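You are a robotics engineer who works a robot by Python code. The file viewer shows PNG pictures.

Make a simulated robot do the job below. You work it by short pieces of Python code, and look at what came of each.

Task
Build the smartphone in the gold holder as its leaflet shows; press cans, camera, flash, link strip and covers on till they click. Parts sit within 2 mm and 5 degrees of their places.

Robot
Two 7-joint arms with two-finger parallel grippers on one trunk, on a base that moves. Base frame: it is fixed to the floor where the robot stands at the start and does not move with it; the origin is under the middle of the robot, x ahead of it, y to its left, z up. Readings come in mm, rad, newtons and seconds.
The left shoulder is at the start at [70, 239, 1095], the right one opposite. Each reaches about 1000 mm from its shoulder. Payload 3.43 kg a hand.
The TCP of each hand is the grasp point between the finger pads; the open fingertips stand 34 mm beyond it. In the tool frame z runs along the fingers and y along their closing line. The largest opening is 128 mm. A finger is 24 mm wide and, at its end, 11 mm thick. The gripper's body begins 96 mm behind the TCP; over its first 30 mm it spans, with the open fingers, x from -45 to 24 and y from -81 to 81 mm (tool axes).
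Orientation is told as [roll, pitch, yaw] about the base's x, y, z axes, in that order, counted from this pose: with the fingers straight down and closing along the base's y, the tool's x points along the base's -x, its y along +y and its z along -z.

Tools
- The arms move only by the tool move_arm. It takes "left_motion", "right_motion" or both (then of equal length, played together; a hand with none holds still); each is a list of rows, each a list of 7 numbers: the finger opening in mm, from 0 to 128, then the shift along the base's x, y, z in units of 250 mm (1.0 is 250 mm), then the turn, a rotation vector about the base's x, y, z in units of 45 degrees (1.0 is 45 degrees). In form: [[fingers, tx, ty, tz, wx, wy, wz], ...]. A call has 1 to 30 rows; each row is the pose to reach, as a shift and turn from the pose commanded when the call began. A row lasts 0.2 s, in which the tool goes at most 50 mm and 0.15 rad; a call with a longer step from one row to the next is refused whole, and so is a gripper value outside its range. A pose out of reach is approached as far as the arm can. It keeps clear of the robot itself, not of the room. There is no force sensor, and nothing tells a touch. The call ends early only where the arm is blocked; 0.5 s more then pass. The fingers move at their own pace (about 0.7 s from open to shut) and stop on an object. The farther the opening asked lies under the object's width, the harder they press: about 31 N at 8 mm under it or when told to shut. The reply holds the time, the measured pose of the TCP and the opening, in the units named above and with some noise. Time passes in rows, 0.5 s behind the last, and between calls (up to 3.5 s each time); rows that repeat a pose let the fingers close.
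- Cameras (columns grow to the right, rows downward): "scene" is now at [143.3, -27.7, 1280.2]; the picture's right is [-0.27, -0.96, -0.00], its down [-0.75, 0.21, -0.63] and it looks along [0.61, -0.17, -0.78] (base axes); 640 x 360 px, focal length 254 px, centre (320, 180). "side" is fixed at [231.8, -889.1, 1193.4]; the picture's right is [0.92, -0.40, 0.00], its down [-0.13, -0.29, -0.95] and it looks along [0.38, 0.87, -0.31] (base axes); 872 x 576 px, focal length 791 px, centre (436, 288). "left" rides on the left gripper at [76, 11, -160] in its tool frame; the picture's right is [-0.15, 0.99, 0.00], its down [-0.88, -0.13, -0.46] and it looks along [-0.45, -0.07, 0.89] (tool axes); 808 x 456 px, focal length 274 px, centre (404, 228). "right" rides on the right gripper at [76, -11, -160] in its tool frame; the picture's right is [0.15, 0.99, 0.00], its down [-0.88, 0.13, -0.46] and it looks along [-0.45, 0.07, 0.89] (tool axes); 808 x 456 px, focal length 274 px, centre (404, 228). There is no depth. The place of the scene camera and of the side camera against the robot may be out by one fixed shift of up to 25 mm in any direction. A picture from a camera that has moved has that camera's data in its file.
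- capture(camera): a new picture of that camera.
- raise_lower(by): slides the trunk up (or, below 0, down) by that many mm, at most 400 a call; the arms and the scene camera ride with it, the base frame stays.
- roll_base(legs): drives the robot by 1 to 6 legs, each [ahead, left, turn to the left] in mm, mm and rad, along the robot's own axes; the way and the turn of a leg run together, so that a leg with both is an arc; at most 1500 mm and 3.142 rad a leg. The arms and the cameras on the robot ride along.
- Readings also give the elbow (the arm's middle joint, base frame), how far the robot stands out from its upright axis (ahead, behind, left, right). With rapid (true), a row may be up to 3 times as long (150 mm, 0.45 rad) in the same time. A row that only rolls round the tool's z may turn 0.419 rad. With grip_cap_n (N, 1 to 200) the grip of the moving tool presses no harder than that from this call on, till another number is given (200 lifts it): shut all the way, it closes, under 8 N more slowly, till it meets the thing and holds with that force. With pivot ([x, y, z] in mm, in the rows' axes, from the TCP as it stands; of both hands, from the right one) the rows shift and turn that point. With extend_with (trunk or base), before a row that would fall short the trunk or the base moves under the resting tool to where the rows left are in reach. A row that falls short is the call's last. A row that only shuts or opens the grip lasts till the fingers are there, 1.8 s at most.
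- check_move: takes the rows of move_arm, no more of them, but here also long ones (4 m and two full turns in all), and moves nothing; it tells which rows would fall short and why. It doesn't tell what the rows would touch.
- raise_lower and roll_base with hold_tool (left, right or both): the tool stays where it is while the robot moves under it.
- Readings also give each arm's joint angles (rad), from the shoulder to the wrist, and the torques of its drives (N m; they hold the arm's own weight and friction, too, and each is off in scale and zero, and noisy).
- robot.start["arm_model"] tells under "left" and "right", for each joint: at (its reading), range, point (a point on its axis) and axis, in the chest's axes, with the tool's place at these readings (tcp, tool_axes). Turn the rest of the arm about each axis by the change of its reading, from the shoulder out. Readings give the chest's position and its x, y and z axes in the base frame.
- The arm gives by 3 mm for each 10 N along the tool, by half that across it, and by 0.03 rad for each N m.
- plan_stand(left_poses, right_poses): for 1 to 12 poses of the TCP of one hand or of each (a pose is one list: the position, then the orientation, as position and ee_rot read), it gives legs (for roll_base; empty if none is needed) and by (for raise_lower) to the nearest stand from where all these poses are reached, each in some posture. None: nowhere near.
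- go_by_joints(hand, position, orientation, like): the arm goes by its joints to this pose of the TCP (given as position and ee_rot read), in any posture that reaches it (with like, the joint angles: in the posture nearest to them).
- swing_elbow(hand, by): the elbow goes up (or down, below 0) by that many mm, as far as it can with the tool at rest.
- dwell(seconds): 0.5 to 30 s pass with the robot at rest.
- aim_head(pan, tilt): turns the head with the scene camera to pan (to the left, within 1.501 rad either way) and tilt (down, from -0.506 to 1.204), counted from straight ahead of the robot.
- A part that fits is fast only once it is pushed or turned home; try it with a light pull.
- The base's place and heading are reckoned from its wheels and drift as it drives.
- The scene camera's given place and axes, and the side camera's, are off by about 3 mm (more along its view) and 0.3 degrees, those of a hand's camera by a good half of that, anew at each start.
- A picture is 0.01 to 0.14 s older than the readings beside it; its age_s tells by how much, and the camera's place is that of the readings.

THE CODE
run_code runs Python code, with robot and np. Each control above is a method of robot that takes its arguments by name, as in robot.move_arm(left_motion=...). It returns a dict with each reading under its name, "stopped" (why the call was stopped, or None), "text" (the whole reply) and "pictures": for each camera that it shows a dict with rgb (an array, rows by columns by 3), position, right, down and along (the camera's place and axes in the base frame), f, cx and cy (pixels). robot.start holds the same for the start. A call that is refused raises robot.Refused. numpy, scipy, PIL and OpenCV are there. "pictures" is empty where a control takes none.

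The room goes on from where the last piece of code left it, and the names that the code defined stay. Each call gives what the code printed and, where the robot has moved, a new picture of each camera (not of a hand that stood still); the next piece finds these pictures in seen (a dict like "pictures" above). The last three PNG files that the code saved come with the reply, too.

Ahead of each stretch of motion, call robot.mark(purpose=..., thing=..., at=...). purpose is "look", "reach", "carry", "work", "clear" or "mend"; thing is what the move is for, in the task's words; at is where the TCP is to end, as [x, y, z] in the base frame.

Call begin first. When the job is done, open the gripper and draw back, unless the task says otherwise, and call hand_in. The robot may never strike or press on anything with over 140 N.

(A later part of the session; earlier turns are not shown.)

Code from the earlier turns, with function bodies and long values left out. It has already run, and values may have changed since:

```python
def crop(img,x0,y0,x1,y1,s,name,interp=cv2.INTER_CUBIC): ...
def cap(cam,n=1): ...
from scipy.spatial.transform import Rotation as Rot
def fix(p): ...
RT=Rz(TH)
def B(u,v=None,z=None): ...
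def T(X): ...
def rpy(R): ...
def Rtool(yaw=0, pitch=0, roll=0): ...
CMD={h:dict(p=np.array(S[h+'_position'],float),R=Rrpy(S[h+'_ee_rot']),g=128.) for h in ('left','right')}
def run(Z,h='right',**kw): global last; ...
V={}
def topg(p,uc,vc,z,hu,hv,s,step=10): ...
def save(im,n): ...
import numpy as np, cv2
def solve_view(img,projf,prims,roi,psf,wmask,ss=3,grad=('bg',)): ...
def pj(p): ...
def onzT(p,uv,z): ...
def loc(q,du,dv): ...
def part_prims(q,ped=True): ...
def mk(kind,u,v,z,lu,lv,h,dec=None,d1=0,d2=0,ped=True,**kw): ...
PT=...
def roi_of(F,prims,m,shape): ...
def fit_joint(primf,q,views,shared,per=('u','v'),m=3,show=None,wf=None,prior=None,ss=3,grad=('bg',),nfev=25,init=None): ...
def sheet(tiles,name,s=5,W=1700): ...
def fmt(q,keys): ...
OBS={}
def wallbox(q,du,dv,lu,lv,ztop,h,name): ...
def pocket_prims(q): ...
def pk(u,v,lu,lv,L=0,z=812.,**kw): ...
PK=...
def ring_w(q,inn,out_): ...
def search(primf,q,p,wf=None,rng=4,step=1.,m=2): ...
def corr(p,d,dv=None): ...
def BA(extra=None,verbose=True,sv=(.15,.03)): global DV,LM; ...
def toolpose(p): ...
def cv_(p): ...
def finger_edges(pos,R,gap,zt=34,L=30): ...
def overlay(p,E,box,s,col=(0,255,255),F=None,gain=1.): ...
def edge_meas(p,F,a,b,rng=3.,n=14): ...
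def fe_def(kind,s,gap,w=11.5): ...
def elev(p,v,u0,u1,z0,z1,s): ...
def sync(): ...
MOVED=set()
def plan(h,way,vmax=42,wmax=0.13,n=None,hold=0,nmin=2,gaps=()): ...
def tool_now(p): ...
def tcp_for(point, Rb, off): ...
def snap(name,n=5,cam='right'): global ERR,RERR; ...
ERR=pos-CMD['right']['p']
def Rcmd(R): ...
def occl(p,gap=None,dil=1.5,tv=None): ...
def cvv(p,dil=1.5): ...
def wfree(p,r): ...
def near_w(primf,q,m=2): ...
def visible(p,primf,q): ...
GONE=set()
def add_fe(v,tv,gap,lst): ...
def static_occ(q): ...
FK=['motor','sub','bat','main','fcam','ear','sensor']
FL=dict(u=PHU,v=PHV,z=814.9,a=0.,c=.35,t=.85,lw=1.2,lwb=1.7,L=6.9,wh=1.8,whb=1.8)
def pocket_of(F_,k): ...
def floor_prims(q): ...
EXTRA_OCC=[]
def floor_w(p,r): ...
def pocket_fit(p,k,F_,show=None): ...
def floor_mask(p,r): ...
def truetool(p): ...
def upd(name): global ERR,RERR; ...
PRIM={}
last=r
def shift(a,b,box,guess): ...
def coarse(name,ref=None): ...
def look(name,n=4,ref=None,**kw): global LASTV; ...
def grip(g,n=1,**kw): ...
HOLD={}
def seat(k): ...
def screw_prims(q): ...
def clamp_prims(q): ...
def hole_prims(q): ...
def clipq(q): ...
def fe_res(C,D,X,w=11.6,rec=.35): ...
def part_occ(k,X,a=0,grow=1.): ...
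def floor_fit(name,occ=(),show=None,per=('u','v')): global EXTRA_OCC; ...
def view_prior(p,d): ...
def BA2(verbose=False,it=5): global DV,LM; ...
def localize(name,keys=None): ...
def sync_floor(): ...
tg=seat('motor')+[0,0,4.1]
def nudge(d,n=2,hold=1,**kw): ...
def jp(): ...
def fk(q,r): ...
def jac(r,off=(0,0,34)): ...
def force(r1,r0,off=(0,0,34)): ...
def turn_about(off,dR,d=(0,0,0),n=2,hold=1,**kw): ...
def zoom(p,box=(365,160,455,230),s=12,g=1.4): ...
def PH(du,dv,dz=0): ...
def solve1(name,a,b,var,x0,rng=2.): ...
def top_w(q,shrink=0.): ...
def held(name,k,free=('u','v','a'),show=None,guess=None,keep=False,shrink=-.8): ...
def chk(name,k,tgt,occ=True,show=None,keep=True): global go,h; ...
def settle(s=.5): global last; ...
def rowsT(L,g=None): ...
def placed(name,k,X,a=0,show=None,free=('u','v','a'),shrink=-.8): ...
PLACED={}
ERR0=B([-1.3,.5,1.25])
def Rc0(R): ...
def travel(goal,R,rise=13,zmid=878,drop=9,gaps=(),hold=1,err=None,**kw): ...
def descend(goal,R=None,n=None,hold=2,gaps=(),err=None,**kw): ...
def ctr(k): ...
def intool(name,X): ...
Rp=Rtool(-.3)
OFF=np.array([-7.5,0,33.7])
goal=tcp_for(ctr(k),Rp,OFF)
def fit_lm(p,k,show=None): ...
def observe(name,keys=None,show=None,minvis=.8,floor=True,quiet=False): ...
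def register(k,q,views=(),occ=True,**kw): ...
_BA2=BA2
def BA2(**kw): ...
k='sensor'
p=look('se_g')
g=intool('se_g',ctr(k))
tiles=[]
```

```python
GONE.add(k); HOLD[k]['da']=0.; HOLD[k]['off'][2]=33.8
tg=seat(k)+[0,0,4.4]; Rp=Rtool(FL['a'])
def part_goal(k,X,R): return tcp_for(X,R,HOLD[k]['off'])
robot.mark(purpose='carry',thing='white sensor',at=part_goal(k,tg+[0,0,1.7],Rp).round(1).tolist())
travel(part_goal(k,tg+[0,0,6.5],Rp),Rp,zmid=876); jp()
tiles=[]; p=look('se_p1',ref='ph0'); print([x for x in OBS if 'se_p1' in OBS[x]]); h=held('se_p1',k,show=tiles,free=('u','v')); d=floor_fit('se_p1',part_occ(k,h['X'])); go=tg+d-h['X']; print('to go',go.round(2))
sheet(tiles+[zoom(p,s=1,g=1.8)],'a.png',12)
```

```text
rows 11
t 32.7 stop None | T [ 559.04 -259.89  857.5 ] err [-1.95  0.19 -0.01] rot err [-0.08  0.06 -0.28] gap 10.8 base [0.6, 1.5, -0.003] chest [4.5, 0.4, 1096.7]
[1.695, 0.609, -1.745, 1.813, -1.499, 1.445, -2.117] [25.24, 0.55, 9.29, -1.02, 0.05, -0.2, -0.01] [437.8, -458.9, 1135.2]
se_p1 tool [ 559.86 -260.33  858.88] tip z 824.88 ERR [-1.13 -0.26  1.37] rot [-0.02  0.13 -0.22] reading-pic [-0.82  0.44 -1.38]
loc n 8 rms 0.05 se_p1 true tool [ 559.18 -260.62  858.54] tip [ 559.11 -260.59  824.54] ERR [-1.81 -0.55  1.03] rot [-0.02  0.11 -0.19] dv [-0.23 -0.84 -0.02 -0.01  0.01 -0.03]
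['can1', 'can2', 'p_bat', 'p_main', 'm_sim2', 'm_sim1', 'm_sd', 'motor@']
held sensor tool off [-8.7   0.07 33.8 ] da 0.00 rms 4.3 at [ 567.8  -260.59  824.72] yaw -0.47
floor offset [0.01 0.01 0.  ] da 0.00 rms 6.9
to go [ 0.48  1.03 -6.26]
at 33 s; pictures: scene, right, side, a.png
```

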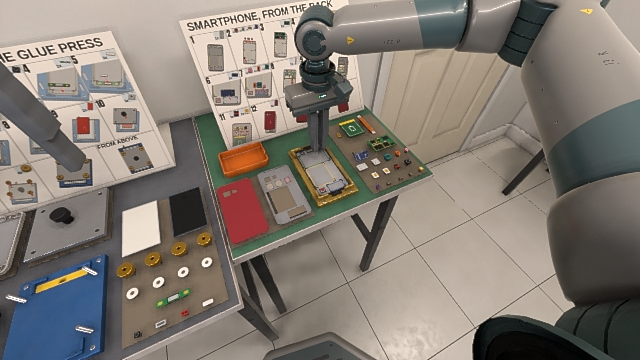

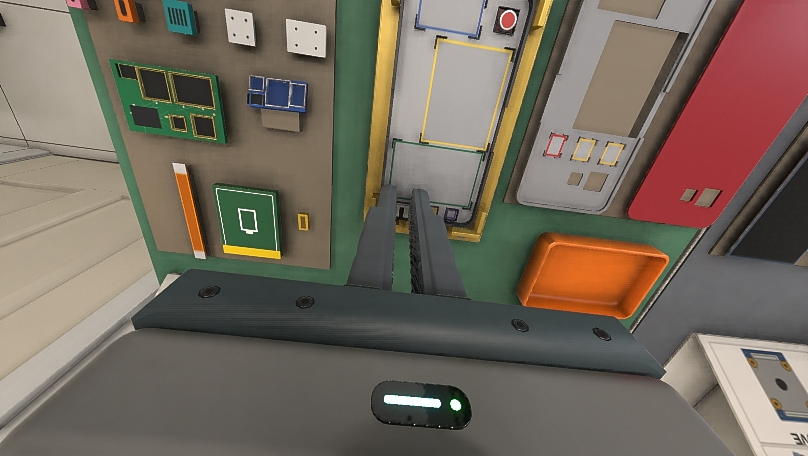

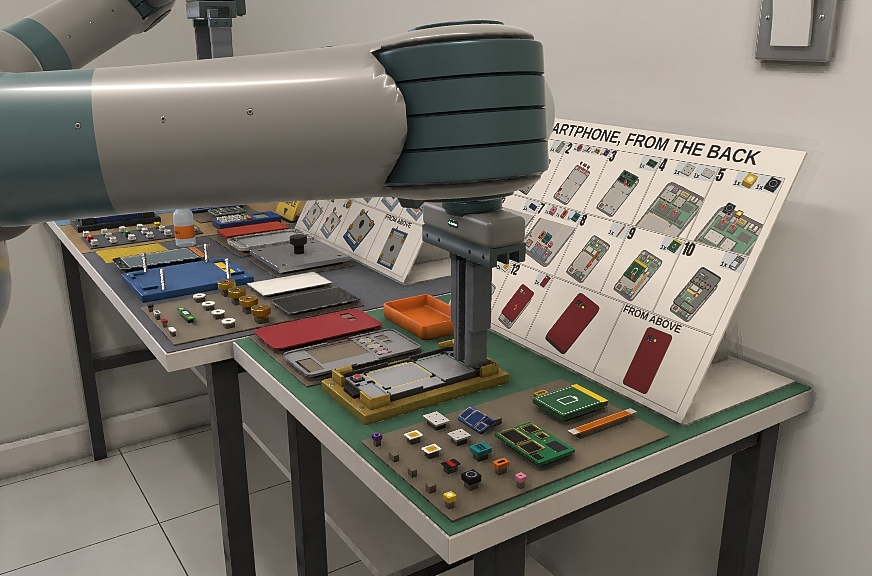

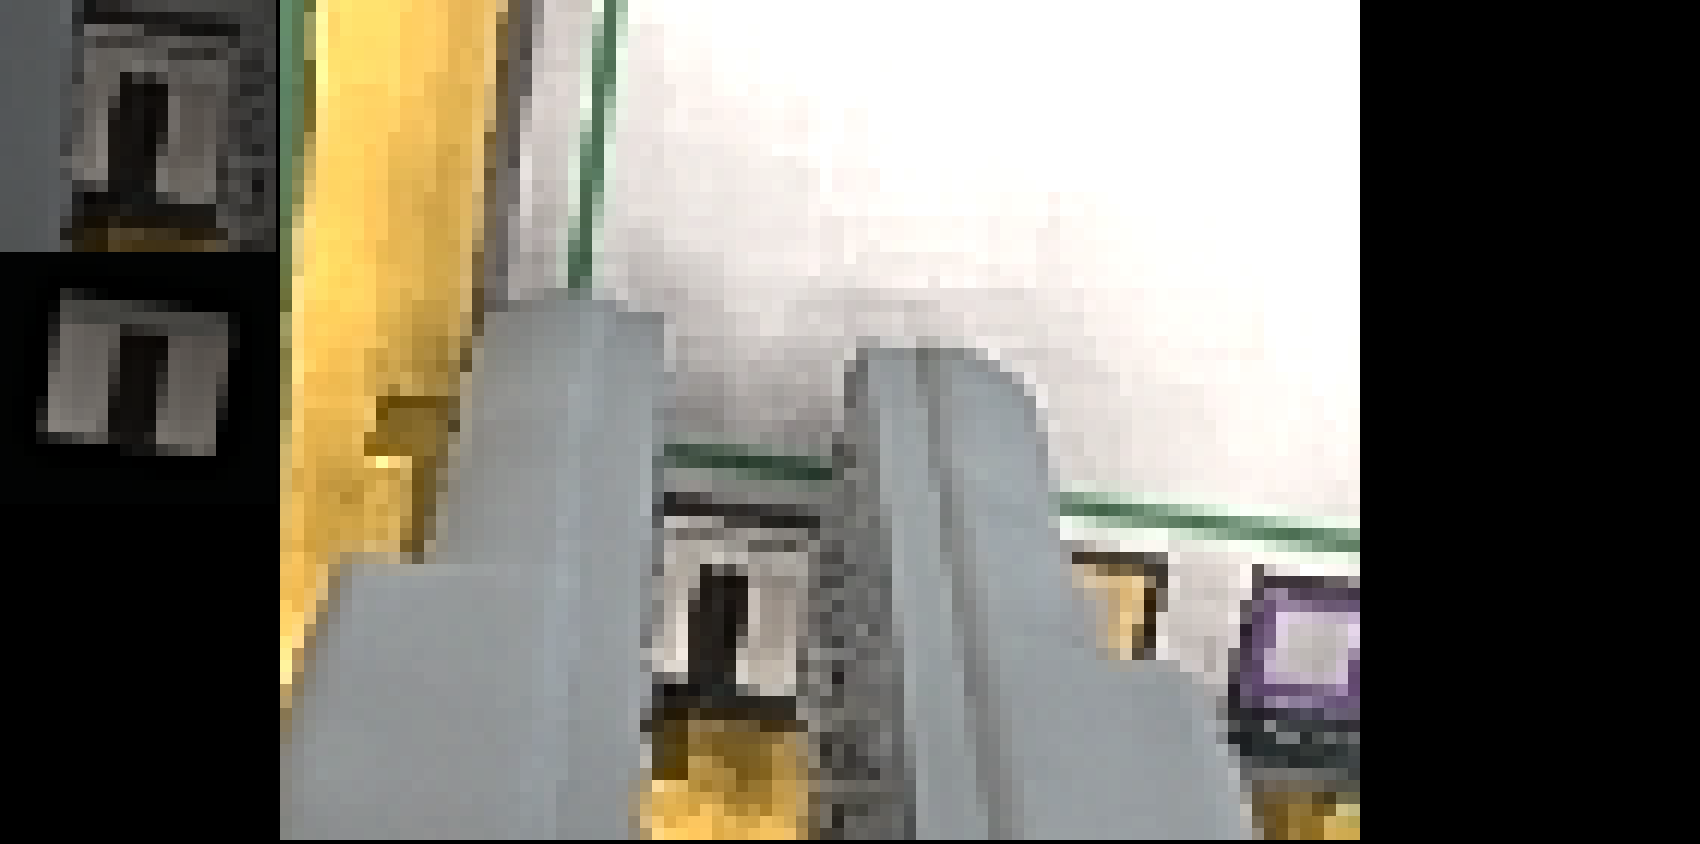

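```python
HOLD[k]['off']=np.array([-8.55,.05,33.8])
def cur(name,k):
    pos,R=truetool(V[name]); H=HOLD[k]; H['X']=T(pos+R@H['off']); H['a']=np.degrees(rpy(RT.T@R)[2])+H['da']; return H
def step(d,n=None,hold=2,gaps=(),dR=None,off=None,**kw):
    c=CMD['right']; d=B(np.array(d,float)); w=np.zeros(3)
    if dR is not None: w=Rot.from_matrix(dR).as_rotvec(); d=d+c['R']@off-dR@c['R']@off
    n=n or int(np.clip(np.ceil(abs(d[2])/2.6),1,4)); t=np.arange(1,n+1)/n; lat=np.minimum(t*2,1) if n>1 else t
    Z=np.zeros((n+hold,7)); Z[:n,1:3]=lat[:,None]*d[:2]; Z[:n,3]=t*d[2]; Z[:n,4:]=lat[:,None]*w; Z[n:]=Z[n-1]; Z[:,0]=c['g']
    for i,g in gaps: Z[i:,0]=g
    print('step',T(d).round(2)); return run(Z,**kw)
go=tg-cur('se_p1',k)['X']; REF=last
step(go+[0,0,3.3],n=2); jp(); p=chk('se_p2',k,tg)
```

```text
step [ 0.62  1.04 -2.96]
t 33.6 stop None | T [ 560.4  -259.11  854.7 ] err [-1.21 -0.07  0.16] rot err [-0.08  0.06 -0.28] gap 10.8 base [0.6, 1.5, -0.003] chest [4.5, 0.5, 1096.7]
[1.689, 0.607, -1.747, 1.812, -1.503, 1.442, -2.114] [24.93, -0.56, 9.06, -0.92, -0.07, -0.23, 0.12] [440.1, -458.4, 1134.7]
se_p2 tool [ 560.23 -258.79  854.84] tip z 820.84 ERR [-1.37  0.24  0.3 ] rot [-0.01  0.16 -0.18] reading-pic [ 0.16 -0.31 -0.14]
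loc n 8 rms 0.05 se_p2 true tool [ 559.43 -259.7   855.46] tip [ 559.34 -259.67  821.47] ERR [-2.17 -0.67  0.92] rot [-0.03  0.15 -0.2 ] dv [-0.69 -0.54 -0.97 -0.   -0.03  0.02]
held sensor tool off [-8.7   0.07 33.8 ] da -0.14 rms 3.9 at [ 567.9  -259.69  821.64] yaw -0.48
floor offset [-0.01  0.02  0.  ] da 0.00 rms 6.5
to go [ 0.37  0.14 -3.19]
at 34 s; pictures: scene, right, side
```

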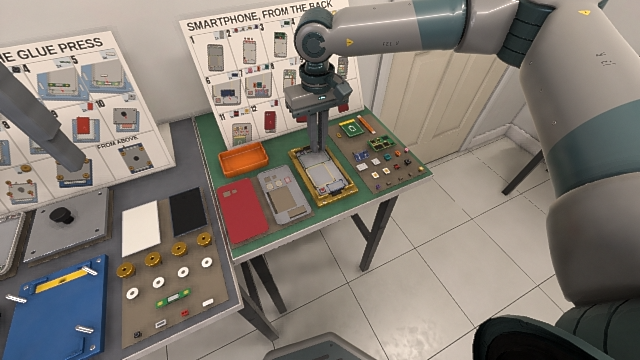

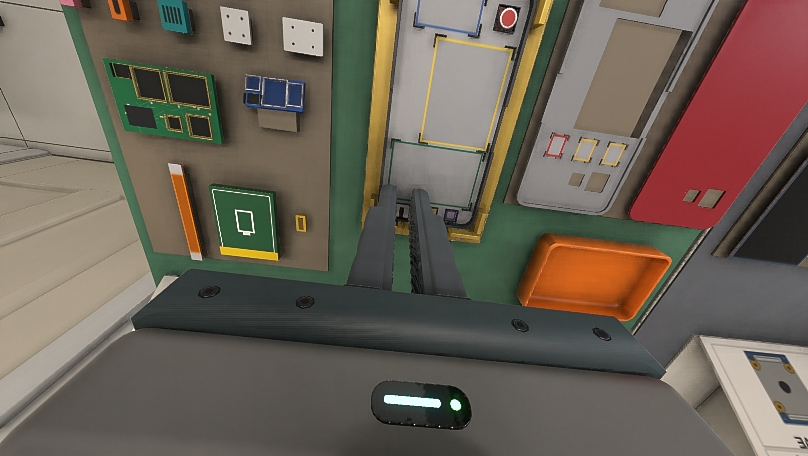

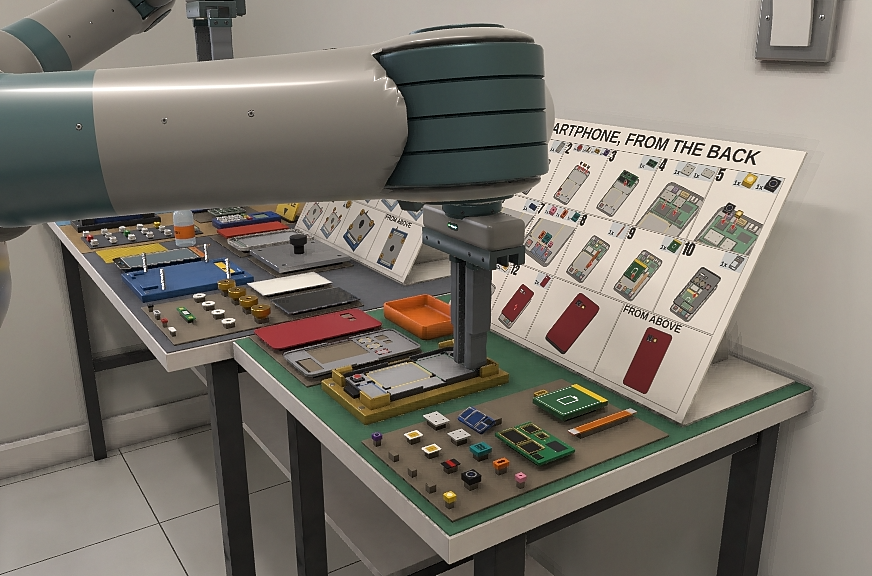

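```python
step([go[0],go[1],-1.45],n=1); jp(); print('force',force(last,REF)[0].round(1)); p=chk('se_p3',k,tg)
```

```text
step [ 0.37  0.14 -1.45]
t 34.3 stop None | T [ 559.75 -259.3   853.7 ] err [-2.22 -0.4   0.61] rot err [-0.08  0.06 -0.28] gap 10.8 base [0.6, 1.5, -0.003] chest [4.5, 0.5, 1096.7]
[1.688, 0.606, -1.747, 1.808, -1.504, 1.442, -2.115] [24.98, -0.49, 8.86, -1.23, -0.1, -0.27, 0.08] [439.4, -458.6, 1134.8]
force [ 0.6  0.1 -1.1]
se_p3 tool [ 560.74 -258.97  854.16] tip z 820.16 ERR [-1.24 -0.07  1.06] rot [ 0.02  0.15 -0.23] reading-pic [-0.98 -0.33 -0.46]
loc n 7 rms 0.05 se_p3 true tool [ 560.44 -259.55  854.5 ] tip [ 560.37 -259.51  820.5 ] ERR [-1.53 -0.65  1.41] rot [-0.02  0.13 -0.2 ] dv [-0.45 -0.22 -0.48 -0.02 -0.03 -0.06]
held sensor tool off [-8.71  0.07 33.8 ] da -0.24 rms 4.0 at [ 568.92 -259.54  820.68] yaw -0.48
floor offset [-0.    0.01  0.  ] da 0.00 rms 6.6
to go [-0.64 -0.02 -2.23]
at 34 s; pictures: scene, side
```

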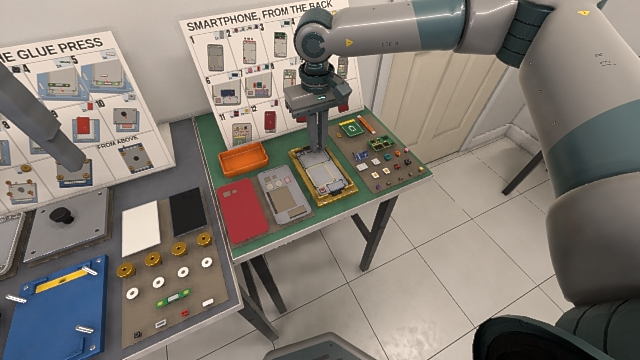

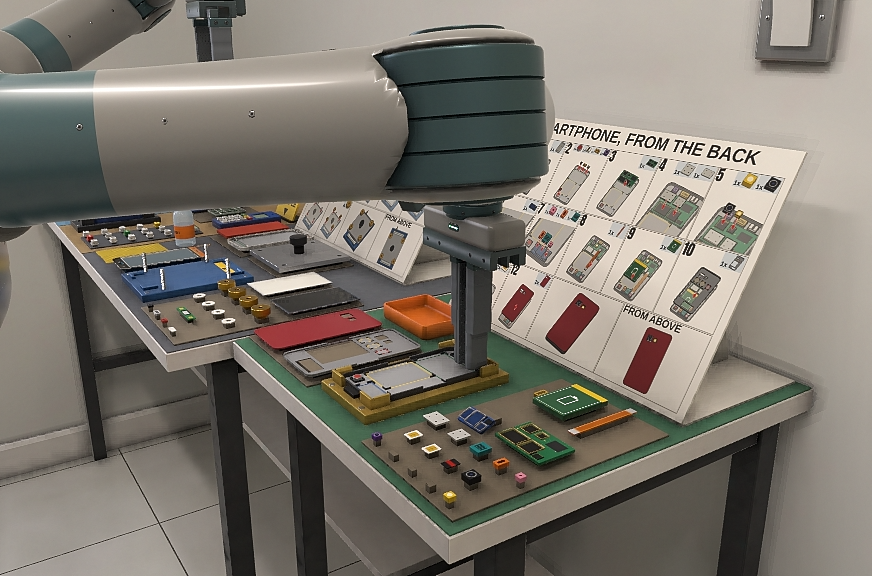

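```python
np.set_printoptions(suppress=True,linewidth=200)
names=[n for n in V if V[n].get('cam')=='right' and 'cmd' in V[n] and 'dv' in V[n]]
prev=None
for n in names:
    p=V[n]; r=p['rd']; pos,R=truetool(p); f=fk(r['right_joint angles'],r)
    e=T(pos-p['cmd']['p']); w=np.degrees(T(Rot.from_matrix(R@p['cmd']['R'].T).as_rotvec()))
    q=np.degrees(r['right_joint angles'])
    print('%-7s'%n,'ERR',e.round(2),w.round(2),'fk-true',T(f[2]-pos).round(2),'read-true',T(r['right_position']-pos).round(2),'dq',(None if prev is None else np.round((q-prev)*10).astype(int)))
    prev=q
print(jac(last)[0].round(0)); print(jac(last)[1].round(2))
```

```text
mo_h    ERR [-2.12 -0.55  0.69] [ 0.05 -0.25  0.17] fk-true [-2.89  2.73  2.07] read-true [0.08 0.13 0.13] dq None
mo_d    ERR [-1.33  0.96  1.45] [-0.13  0.06 -0.18] fk-true [-2.8   2.16  2.13] read-true [-0.48  0.12 -0.55] dq [-13  -7  -4  -5  -8  -6   7]
mo_d2   ERR [-1.6   1.03  1.71] [-0.03 -0.02 -0.07] fk-true [-3.08  2.73  1.92] read-true [-0.41  0.09 -0.6 ] dq [0 0 0 1 0 0 0]
mo_d3   ERR [-1.53  1.68  1.6 ] [ 0.04 -0.02 -0.05] fk-true [-2.9   2.05  2.38] read-true [ 0.03  0.29 -0.96] dq [-1  2  0  0 -2 -1 -2]
mo_g    ERR [-0.96  1.08  1.74] [ 0.14  0.15 -0.06] fk-true [-2.75  2.87  2.31] read-true [ 0.52 -0.61 -0.3 ] dq [ 0 -1  0 -3  3  0 -3]
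mo_p1   ERR [-0.83  1.6   1.7 ] [-0.08 -0.06  0.16] fk-true [-2.01  2.37  1.6 ] read-true [-0.77  0.67 -0.81] dq [   4 -307   19    3   23  -30  302]
mo_p2   ERR [-1.06  0.19  1.5 ] [-0.1  -0.06  0.14] fk-true [-2.35  2.51  1.57] read-true [0.62 0.31 0.21] dq [-6  3 -3  3 -8 -3  1]
mo_p3   ERR [-1.63 -1.23  1.85] [-0.13 -0.21  0.07] fk-true [-1.86  1.95  1.56] read-true [0.65 0.33 0.15] dq [ 0 -1  0  1 -2  1  3]
mo_p4   ERR [-2.41  0.01  1.79] [-0.21  0.23  0.19] fk-true [-1.89  1.62  1.39] read-true [ 0.69  0.63 -1.09] dq [-1 -1  0 -2  4  2 42]
mo_p5   ERR [-2.01  0.34  1.02] [-0.23  0.1   0.02] fk-true [-1.05  1.75  2.13] read-true [ 0.71  0.61 -1.11] dq [ 1  0  1  0 -1  0  2]
mo_p6   ERR [-2.15  0.    1.02] [-0.23  0.06 -0.02] fk-true [-2.13  2.08  1.75] read-true [-0.31  0.91 -0.27] dq [ 0  0  0 -1  0  0 -1]
mo_p7   ERR [-2.09 -0.46  1.33] [-0.22  0.02 -0.02] fk-true [-2.34  2.16  1.64] read-true [-0.44  0.87 -0.28] dq [0 0 0 0 0 0 0]
mo_p8   ERR [-2.12 -0.44  1.29] [-0.23  0.04 -0.03] fk-true [-2.33  2.04  1.68] read-true [-0.41  0.85 -0.24] dq [0 0 0 0 0 0 0]
mo_p9   ERR [-1.01  0.11  1.12] [-0.25  0.08 -0.02] fk-true [-1.66  2.46  1.79] read-true [-0.66  2.29 -0.26] dq [-1 -2  0 -3  0  0 -1]
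mo_p10  ERR [-1.49  0.05  1.06] [-0.23  0.04 -0.04] fk-true [-1.88  1.69  1.91] read-true [ 0.11  1.01 -0.16] dq [ 0  2  0  3 -1  0  2]
mo_p11  ERR [-1.26  0.18  1.03] [-0.25  0.1  -0.05] fk-true [-1.72  1.73  2.  ] read-true [ 0.84  0.46 -0.87] dq [ 0 -1  1 -2  1  1 -1]
mo_p12  ERR [-0.78  0.29  1.14] [-0.24  0.1  -0.04] fk-true [-1.62  2.12  1.89] read-true [ 0.86  0.5  -0.88] dq [ 0  0  0  0  0 -1  0]
mo_p13  ERR [-0.75  0.23  1.12] [-0.15  0.01 -0.03] fk-true [-2.37  1.73  1.51] read-true [ 0.87  0.58 -0.91] dq [-1  1  0  1 -1  0  0]
mo_r    ERR [-1.59  0.22  1.11] [-0.15  0.21 -0.01] fk-true [-2.34  2.13  1.48] read-true [ 0.7   0.05 -0.61] dq [ 0  0  0  0  2  0 -1]
se_h    ERR [-1.35  0.68  1.2 ] [ 0.21  0.08 -0.21] fk-true [-2.88  2.44  2.1 ] read-true [ 0.5  -0.52 -1.08] dq [  19  288  -19   50  -11   28 -575]
se_d    ERR [-1.88  0.75  1.12] [-0.16 -0.1   0.08] fk-true [-3.05  2.02  1.72] read-true [ 0.22  0.52 -1.16] dq [ -8  -2  -4   3 -14  -2   2]
se_g    ERR [-2.1   0.68  1.38] [-0.13 -0.01  0.1 ] fk-true [-3.21  2.36  1.46] read-true [ 0.23  0.53 -1.32] dq [ 0  0  0  0  1  0 -1]
se_p1   ERR [-1.81 -0.55  1.03] [-0.02  0.11 -0.19] fk-true [-1.81  3.46  3.65] read-true [-0.13  0.74 -1.04] dq [ -26 -303   35 -271   45  -12   33]
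se_p2   ERR [-2.17 -0.67  0.92] [-0.03  0.15 -0.2 ] fk-true [-2.3   3.34  2.87] read-true [ 0.96  0.59 -0.76] dq [-3 -1 -1 -1 -2 -2  2]
se_p3   ERR [-1.53 -0.65  1.41] [-0.02  0.13 -0.2 ] fk-true [-2.15  2.79  3.35] read-true [-0.69  0.25 -0.8 ] dq [-1 -1  0 -2 -1  0 -1]
[[ 270.   -5.  193. -309. -228. -142.    0.]
 [ -46. -495.  245.  205.  141. -230.   -0.]
 [ 524.   11.  363.  -27.   -1.    1.    0.]]
[[-0.17  0.11  0.71  0.01  0.52 -0.85  0.  ]
 [-0.99 -0.02 -0.7   0.15  0.84  0.53 -0.  ]
 [ 0.   -0.99  0.1   0.99 -0.13 -0.   -1.  ]]
at 34 s; pictures: none, as the robot has not moved
```

```python
step([-.62,0,-.6],n=1); jp(); print('force',force(last,REF)[0].round(1)); p=chk('se_p4',k,tg)
```

```text
step [-0.62  0.   -0.6 ]
t 35.0 stop None | T [ 558.95 -258.65  854.1 ] err [-2.41  0.25  1.61] rot err [-0.08  0.06 -0.28] gap 10.8 base [0.6, 1.5, -0.003] chest [4.4, 0.5, 1096.7]
[1.686, 0.607, -1.747, 1.813, -1.506, 1.44, -2.112] [24.97, 0.05, 8.68, -1.2, 0.06, -0.14, 0.04] [434.6, -458.1, 1134.5]
force [-0.1 -0.1 -0.8]
se_p4 tool [ 559.28 -257.83  853.19] tip z 819.19 ERR [-2.07  1.07  0.69] rot [ 0.01  0.13 -0.24] reading-pic [-0.33 -0.82  0.91]
loc n 8 rms 0.03 se_p4 true tool [ 559.15 -259.31  853.83] tip [ 559.1  -259.28  819.83] ERR [-2.21 -0.42  1.34] rot [-0.02  0.08 -0.19] dv [-1.41 -0.13 -0.73 -0.04 -0.01 -0.06]
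held sensor tool off [-8.71  0.07 33.8 ] da -0.16 rms 3.9 at [ 567.65 -259.3   820.02] yaw -0.47
floor offset [-0.02  0.01  0.  ] da 0.00 rms 6.4
to go [ 0.61 -0.26 -1.56]
at 35 s; pictures: scene, side
```

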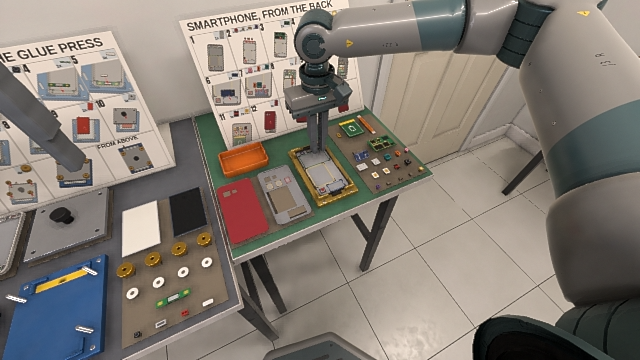

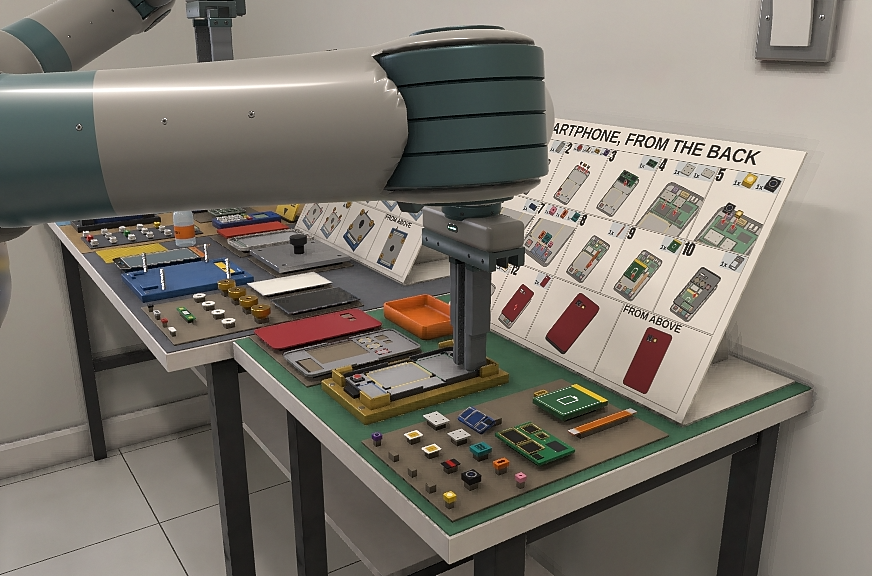

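```python
robot.mark(purpose='clear',thing='white sensor',at=CMD['right']['p'].round(1).tolist())
grip(14.4,1); jp()
p=look('se_r'); tiles=[]; q=placed('se_r',k,tg,FL['a'],show=tiles); sheet(tiles+[zoom(p,s=1,g=1.8)],'a.png',12)
save(np.hstack([topg(cvv(V[v]),595,-375,806,45,45,9) for v in('se_p1','se_p4')]),'b.png')
crop(V['se_p4']['rgb'],280,200,325,245,20,'c.png');
```

```text
t 35.6 stop None | T [ 558.61 -258.9   854.2 ] err [-2.75  0.    1.71] rot err [-0.08  0.06 -0.17] gap 14.6 base [0.6, 1.5, -0.003] chest [4.5, 0.5, 1096.7]
[1.686, 0.607, -1.747, 1.813, -1.506, 1.442, -2.114] [25.71, 0.17, 8.91, -0.57, -0.07, -0.1, -0.02] [435.6, -456.3, 1135.3]
se_r tool [ 558.9  -257.96  853.32] tip z 819.32 ERR [-2.46  0.93  0.82] rot [ 0.01  0.18 -0.21] reading-pic [-0.29 -0.93  0.88]
loc n 8 rms 0.04 se_r true tool [ 558.83 -259.51  853.99] tip [ 558.76 -259.47  819.99] ERR [-2.53 -0.61  1.5 ] rot [-0.02  0.12 -0.18] dv [-1.46 -0.12 -0.74 -0.05 -0.02 -0.05]
placed sensor off seat [ 0.46 -0.13  0.  ] yaw -0.39 rms 6.3
at 36 s; pictures: scene, right, side, a.png, b.png, c.png
```

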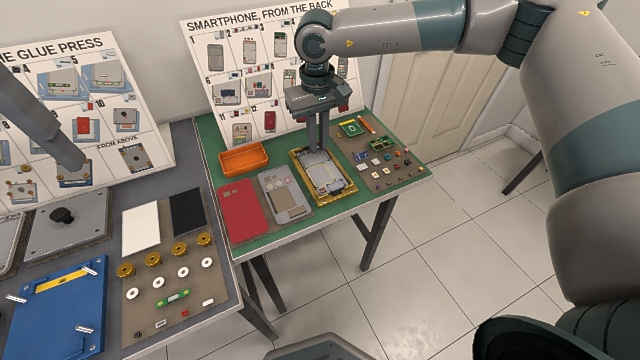

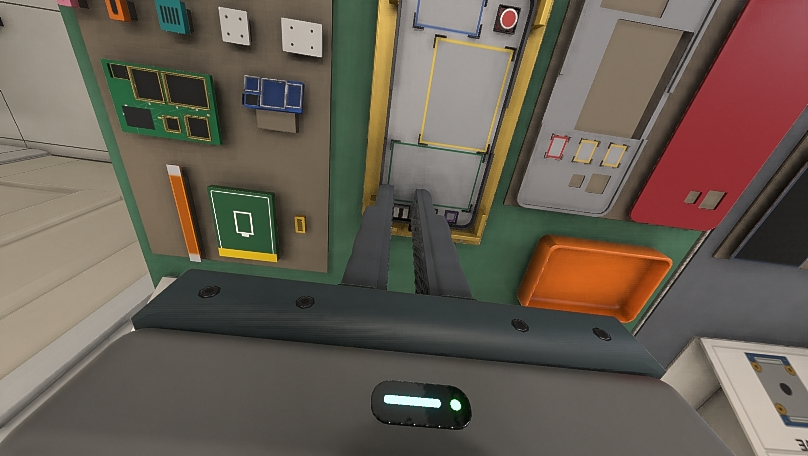

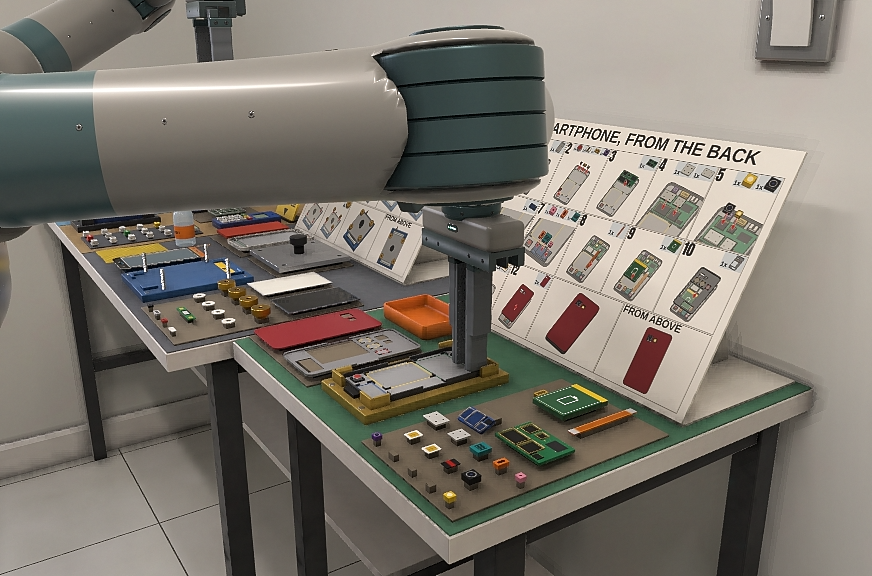

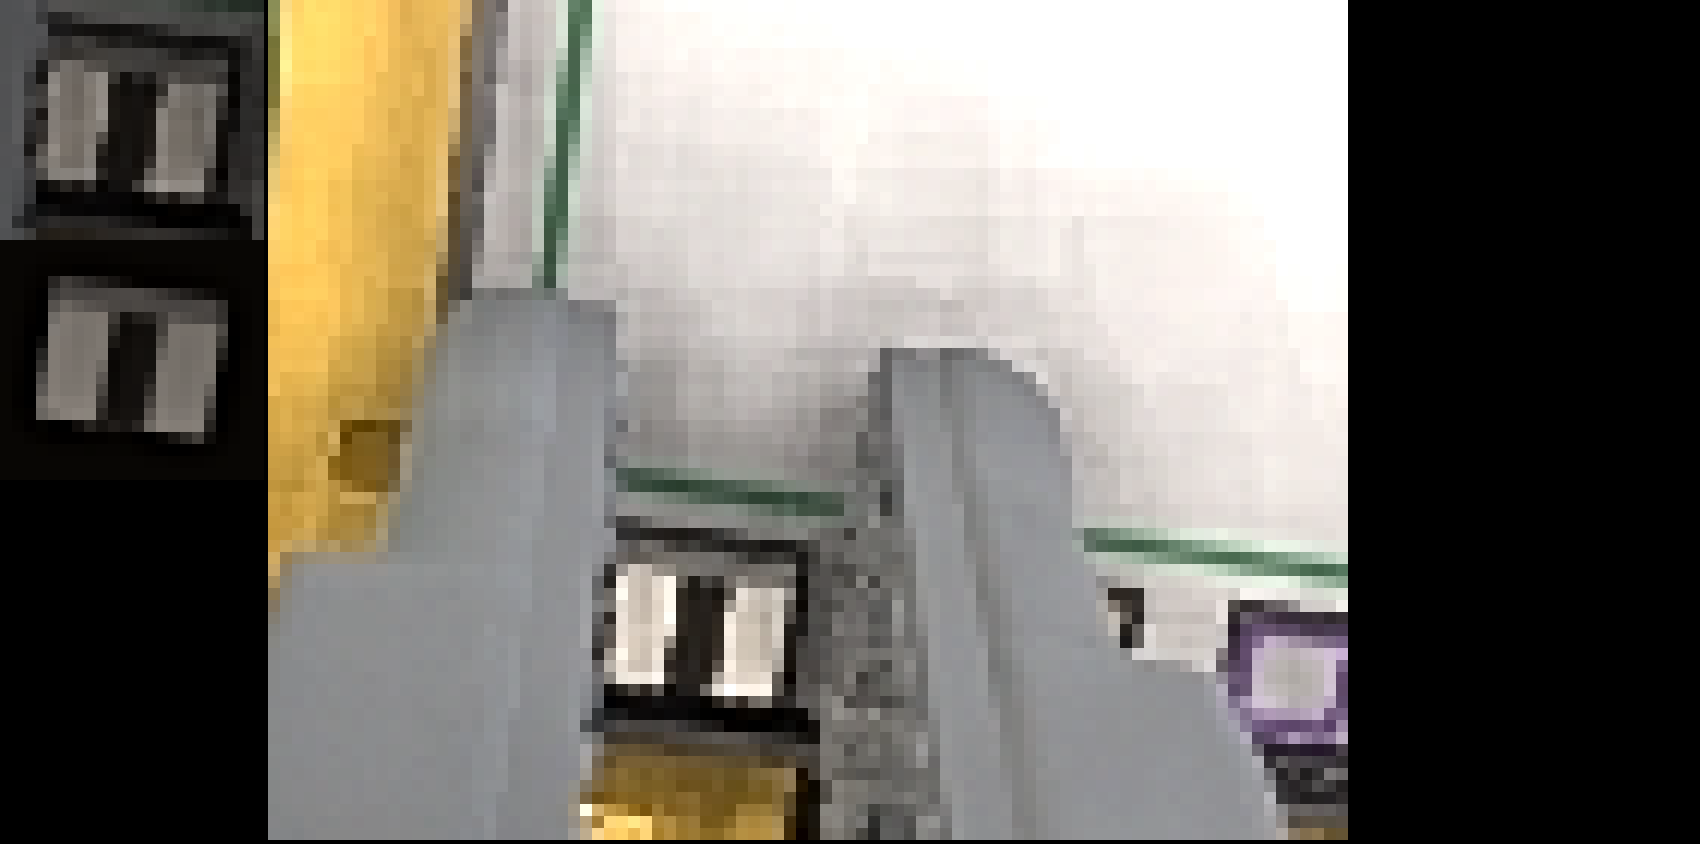

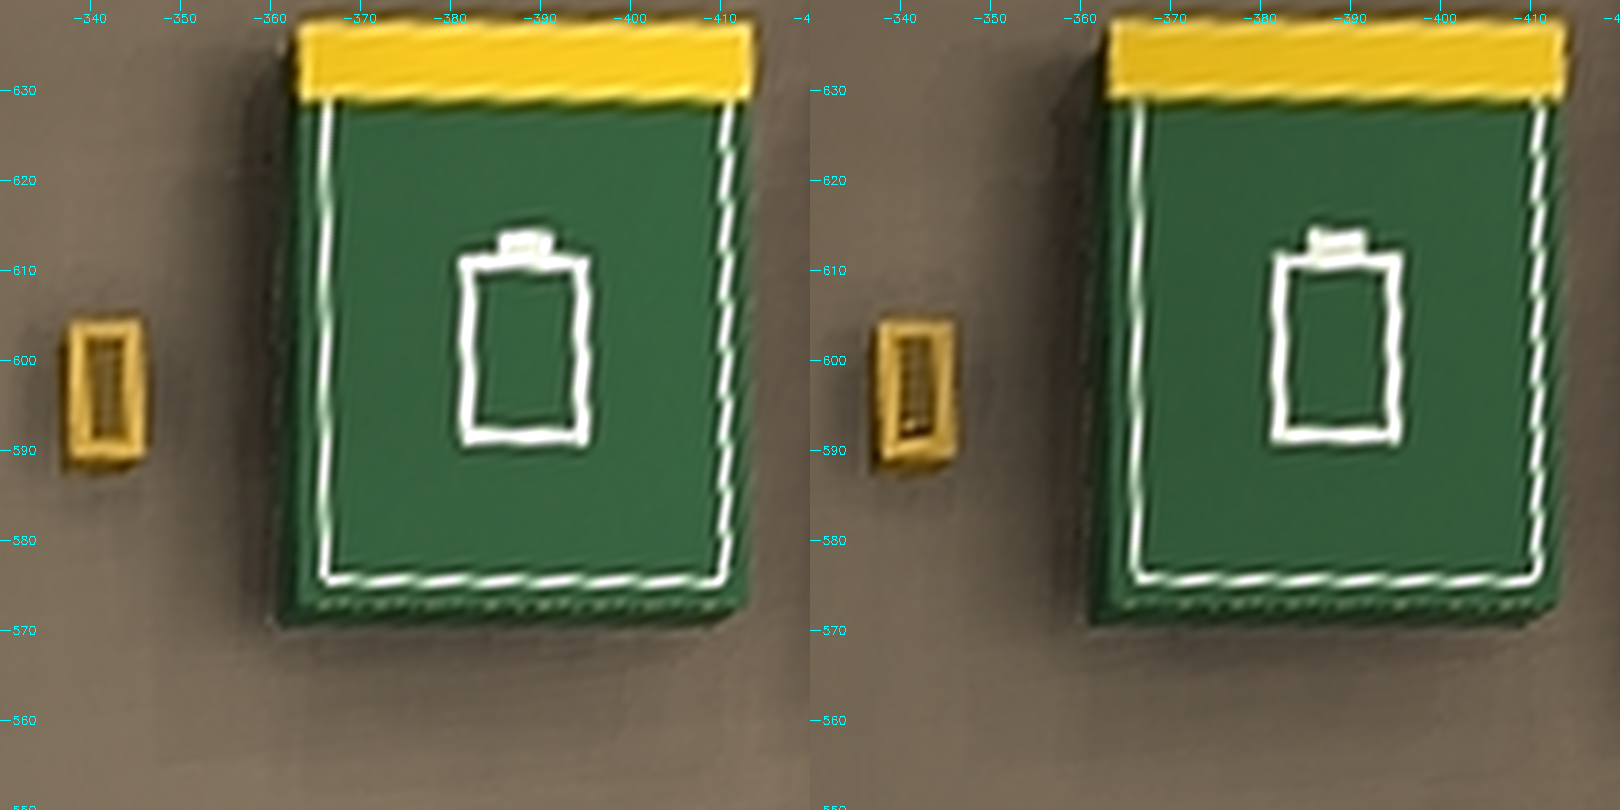

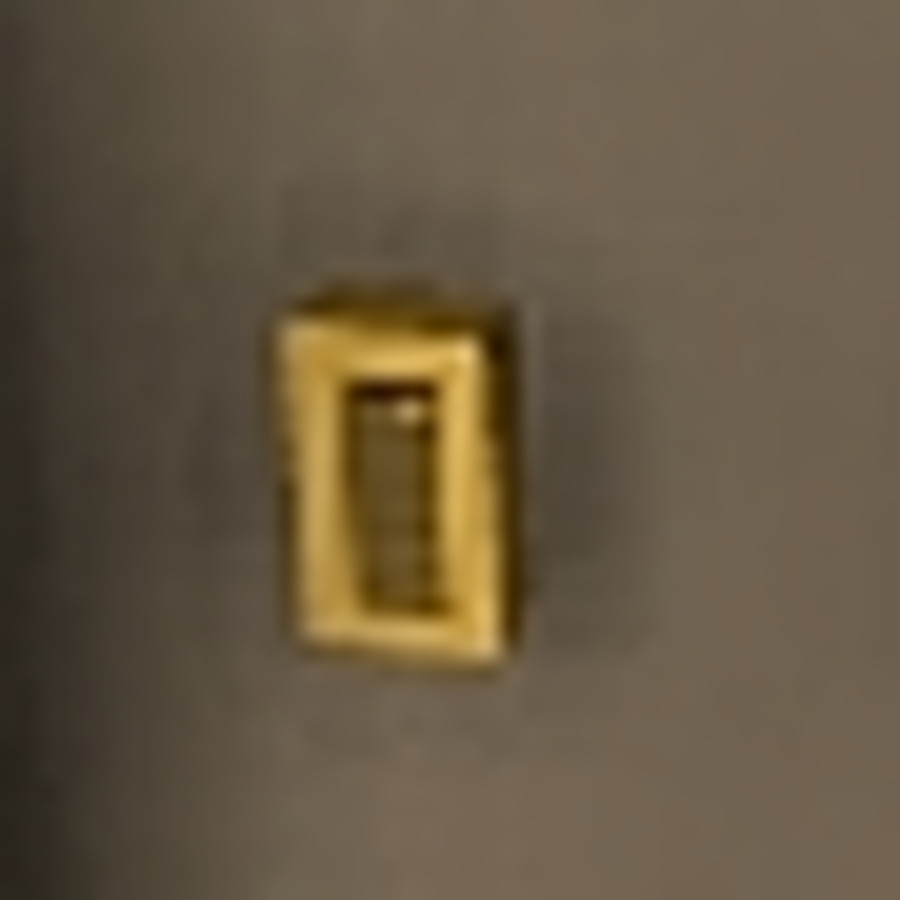

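```python
PT['ear']=mk('box',596.5,-341.7,807,15,8,4,'rect',11,4,ped=False)
vs2=['se_p1','se_p4','se_r','l0','r0']; P_=[cvv(V[v]) for v in vs2]; tiles=[]
q=PT['ear']; ini=[{k:search(part_prims,q,p,None,2,1.)[k] for k in'uv'} for p in P_]
o,e=fit_joint(part_prims,q,P_,['lu','lv','h','d1','d2','a'],init=ini,show=tiles,m=3); print(fmt(o[0],['lu','lv','h','d1','d2','a']),[fmt(a,'uv') for a in o],e)
q.update({s:o[0][s] for s in['lu','lv','h','d1','d2','a']}); OBS['ear']={v:pj(p)([a['u'],a['v'],a['z']]) for v,p,a in zip(vs2,P_,o)}
BA2(); print(LM['ear']); sheet(tiles,'c.png',8)
save(np.hstack([topg(cvv(V[v]),516,-424,812.5,26,37,12,5) for v in('se_p4','ph0')]),'a.png')
crop(V['se_p4']['rgb'],95,52,315,152,8,'b.png',cv2.INTER_LANCZOS4);
```

```text
lu=15.04 lv=8.10 h=4.06 d1=11.24 d2=4.03 a=1.75 ['u=596.20 v=-341.51', 'u=596.27 v=-341.51', 'u=596.28 v=-341.53', 'u=596.16 v=-340.85', 'u=596.13 v=-341.52'] 8.46296447864259
right [ 0.62 -0.34 -0.13 -0.02  0.14  0.19] [0.17 0.19 0.27 0.04 0.04 0.04] floor u=500.44 v=-238.92 z=813.47
l0 24 0.12 [ 0.1  -0.06 -0.05 -0.02 -0.02  0.01] [('motor', [0.4, -0.1])]
side0 19 0.12 [0. 0. 0. 0. 0. 0.] [('m_sim2', [0.5, 0.1])]
[ 596.79035022 -341.20966193  806.42549765]
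at 36 s; pictures: c.png, a.png, b.png
```

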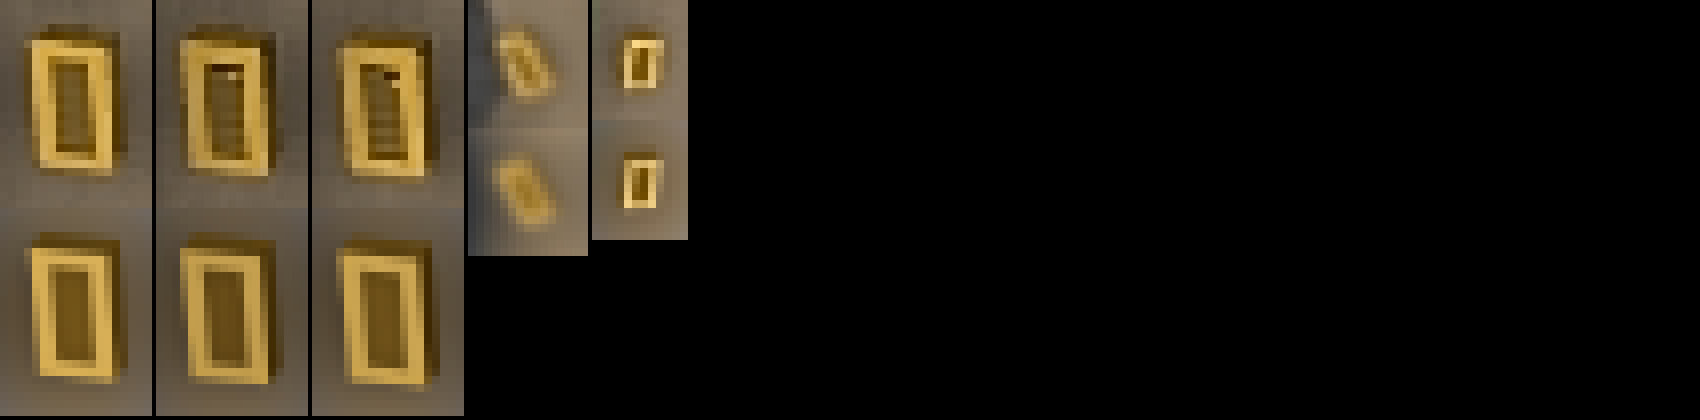

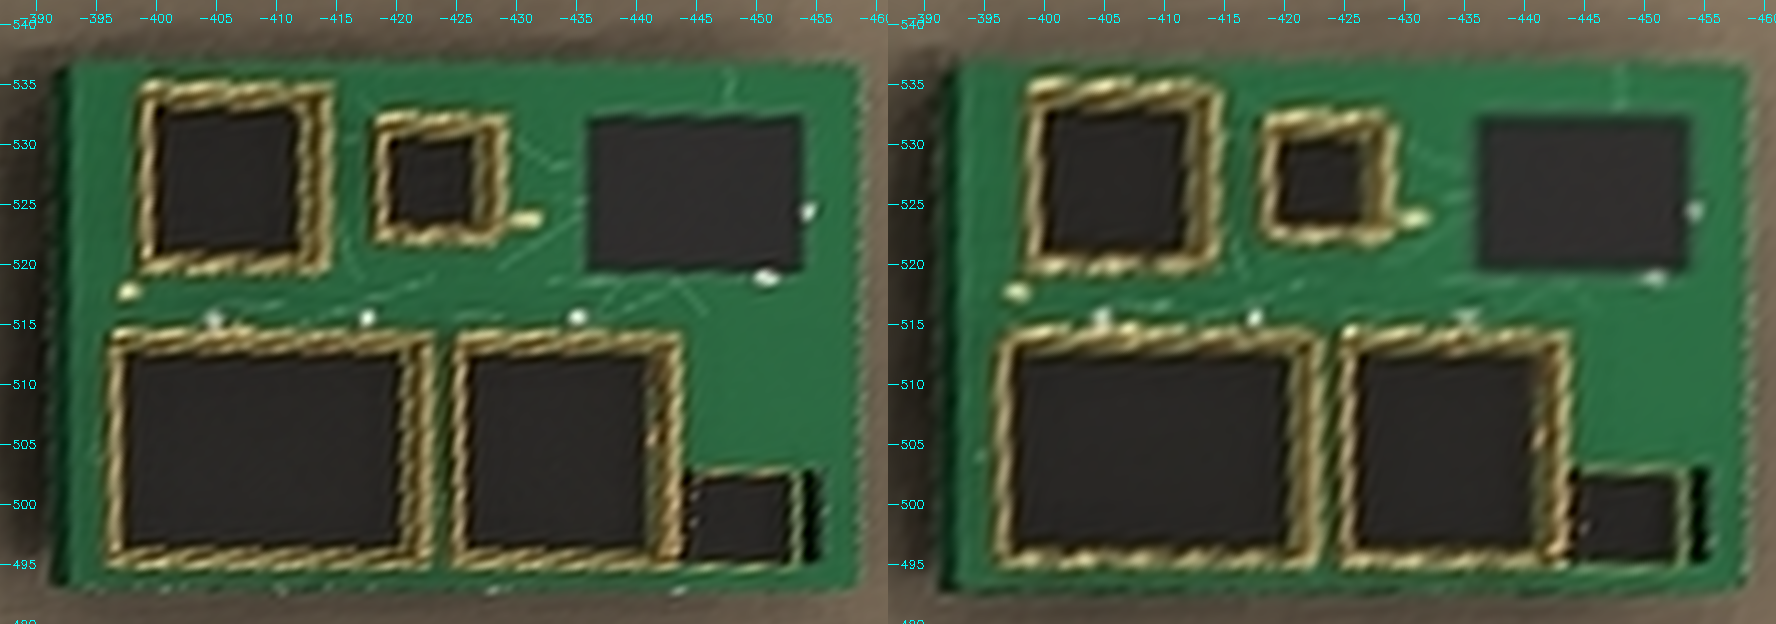

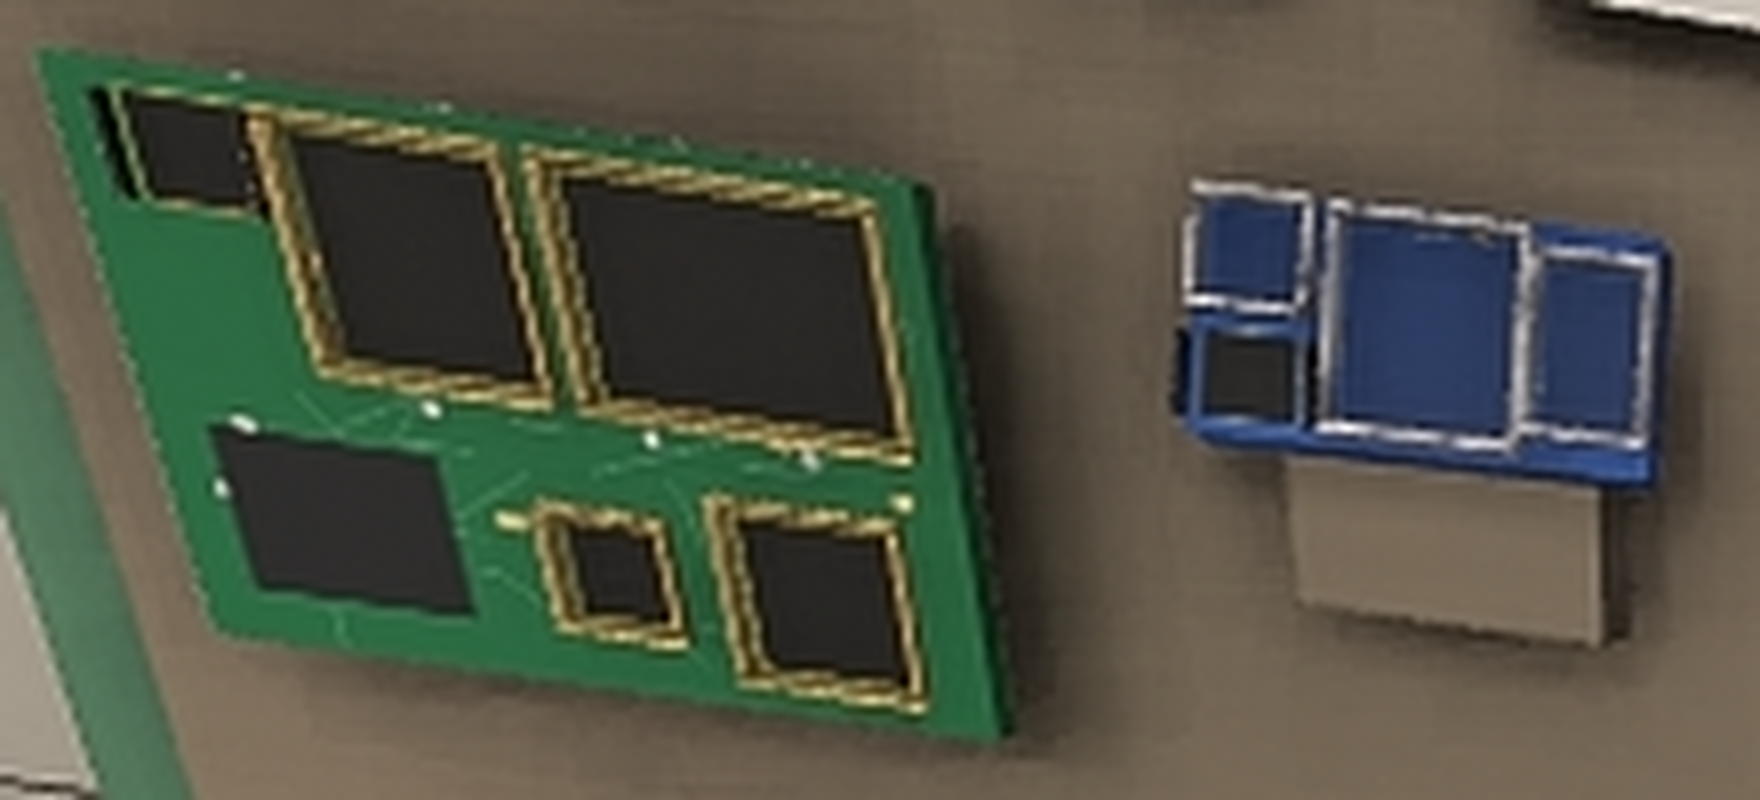

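```python
for n in['mo_p3','mo_p4','mo_p13','mo_r','se_p4']:
    pos,R=truetool(V[n]); print(n,'tip34-floor %.2f'%((pos+R[:,2]*34)[2]-FL['z']))
EE=np.array([T(truetool(V[n])[0]-V[n]['cmd']['p']) for n in names]); print(EE.mean(0),EE.std(0)); ERR0=B(EE.mean(0)+[0,0,0])
upd('se_r'); tg_se=seat('sensor')+[0,0,4.4]; EXTRA_OCC[:]=part_occ('motor',LM['motor@'])+part_occ('sensor',tg_se); GONE.add('p_sensor')
k='ear'; Rp=Rtool(PT[k]['a']-90); OFF=np.array([-7.5,0,33.7]); goal=tcp_for(ctr(k),Rp,OFF)
robot.mark(purpose='reach',thing='gold earpiece',at=goal.round(1).tolist())
travel(goal+[0,0,7],Rp,gaps=[(3,21)],zmid=874,drop=10); jp()
p=look('ea_h',ref='se_r'); print([x for x in OBS if 'ea_h' in OBS[x]],'in tool',intool('ea_h',ctr(k)).round(2))
V['side6']=fix(cap('side',5)); V['side6']['cam']='side'; V['side6']['gap']=0
crop(V['side6']['rgb'],430,340,500,385,20,'b.png'); save(zoom(p,g=1.6),'a.png')
```

```text
mo_p3 tip34-floor 6.04
mo_p4 tip34-floor 5.97
mo_p13 tip34-floor 6.01
mo_r tip34-floor 6.00
se_p4 tip34-floor 5.99
[-1.37812697  0.64306359  0.9002301 ] [0.48185481 0.64683279 0.31424808]
se_r true tool [ 559.22 -259.04  853.61] tip [ 559.14 -259.01  819.62] ERR [-2.14 -0.15  1.12] rot [-0.03  0.14 -0.18] dv [-1.03  0.18 -0.19 -0.03 -0.02 -0.05]
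rows 23
t 40.4 stop None | T [ 596.51 -333.73  847.  ] err [-1.43  0.63  0.77] rot err [-0.26  0.22  0.14] gap 20.8 base [0.6, 1.5, -0.003] chest [4.8, 0.6, 1095.0]
[1.707, 0.668, -1.808, 1.649, -1.477, 1.414, -0.817] [25.59, -1.76, 8.62, -1.18, -0.11, -0.35, 0.03] [423.7, -479.4, 1135.9]
ea_h tool [ 596.3  -332.81  847.41] tip z 813.41 ERR [-1.64  1.54  1.19] rot [-0.16  0.11  0.04] reading-pic [ 0.21 -0.91 -0.41]
loc n 7 rms 0.13 ea_h true tool [ 595.94 -334.02  847.09] tip [ 595.88 -334.1   813.09] ERR [-2.    0.34  0.87] rot [-0.22  0.11  0.14] dv [-0.67  0.68  0.8  -0.06  0.04 -0.09]
['fcam', 'sim1', 'sim2', 'can1', 'can2', 'p_ear', 'ear'] in tool [-7.12  0.69 40.68]
at 40 s; pictures: scene, right, side, b.png, a.png
```

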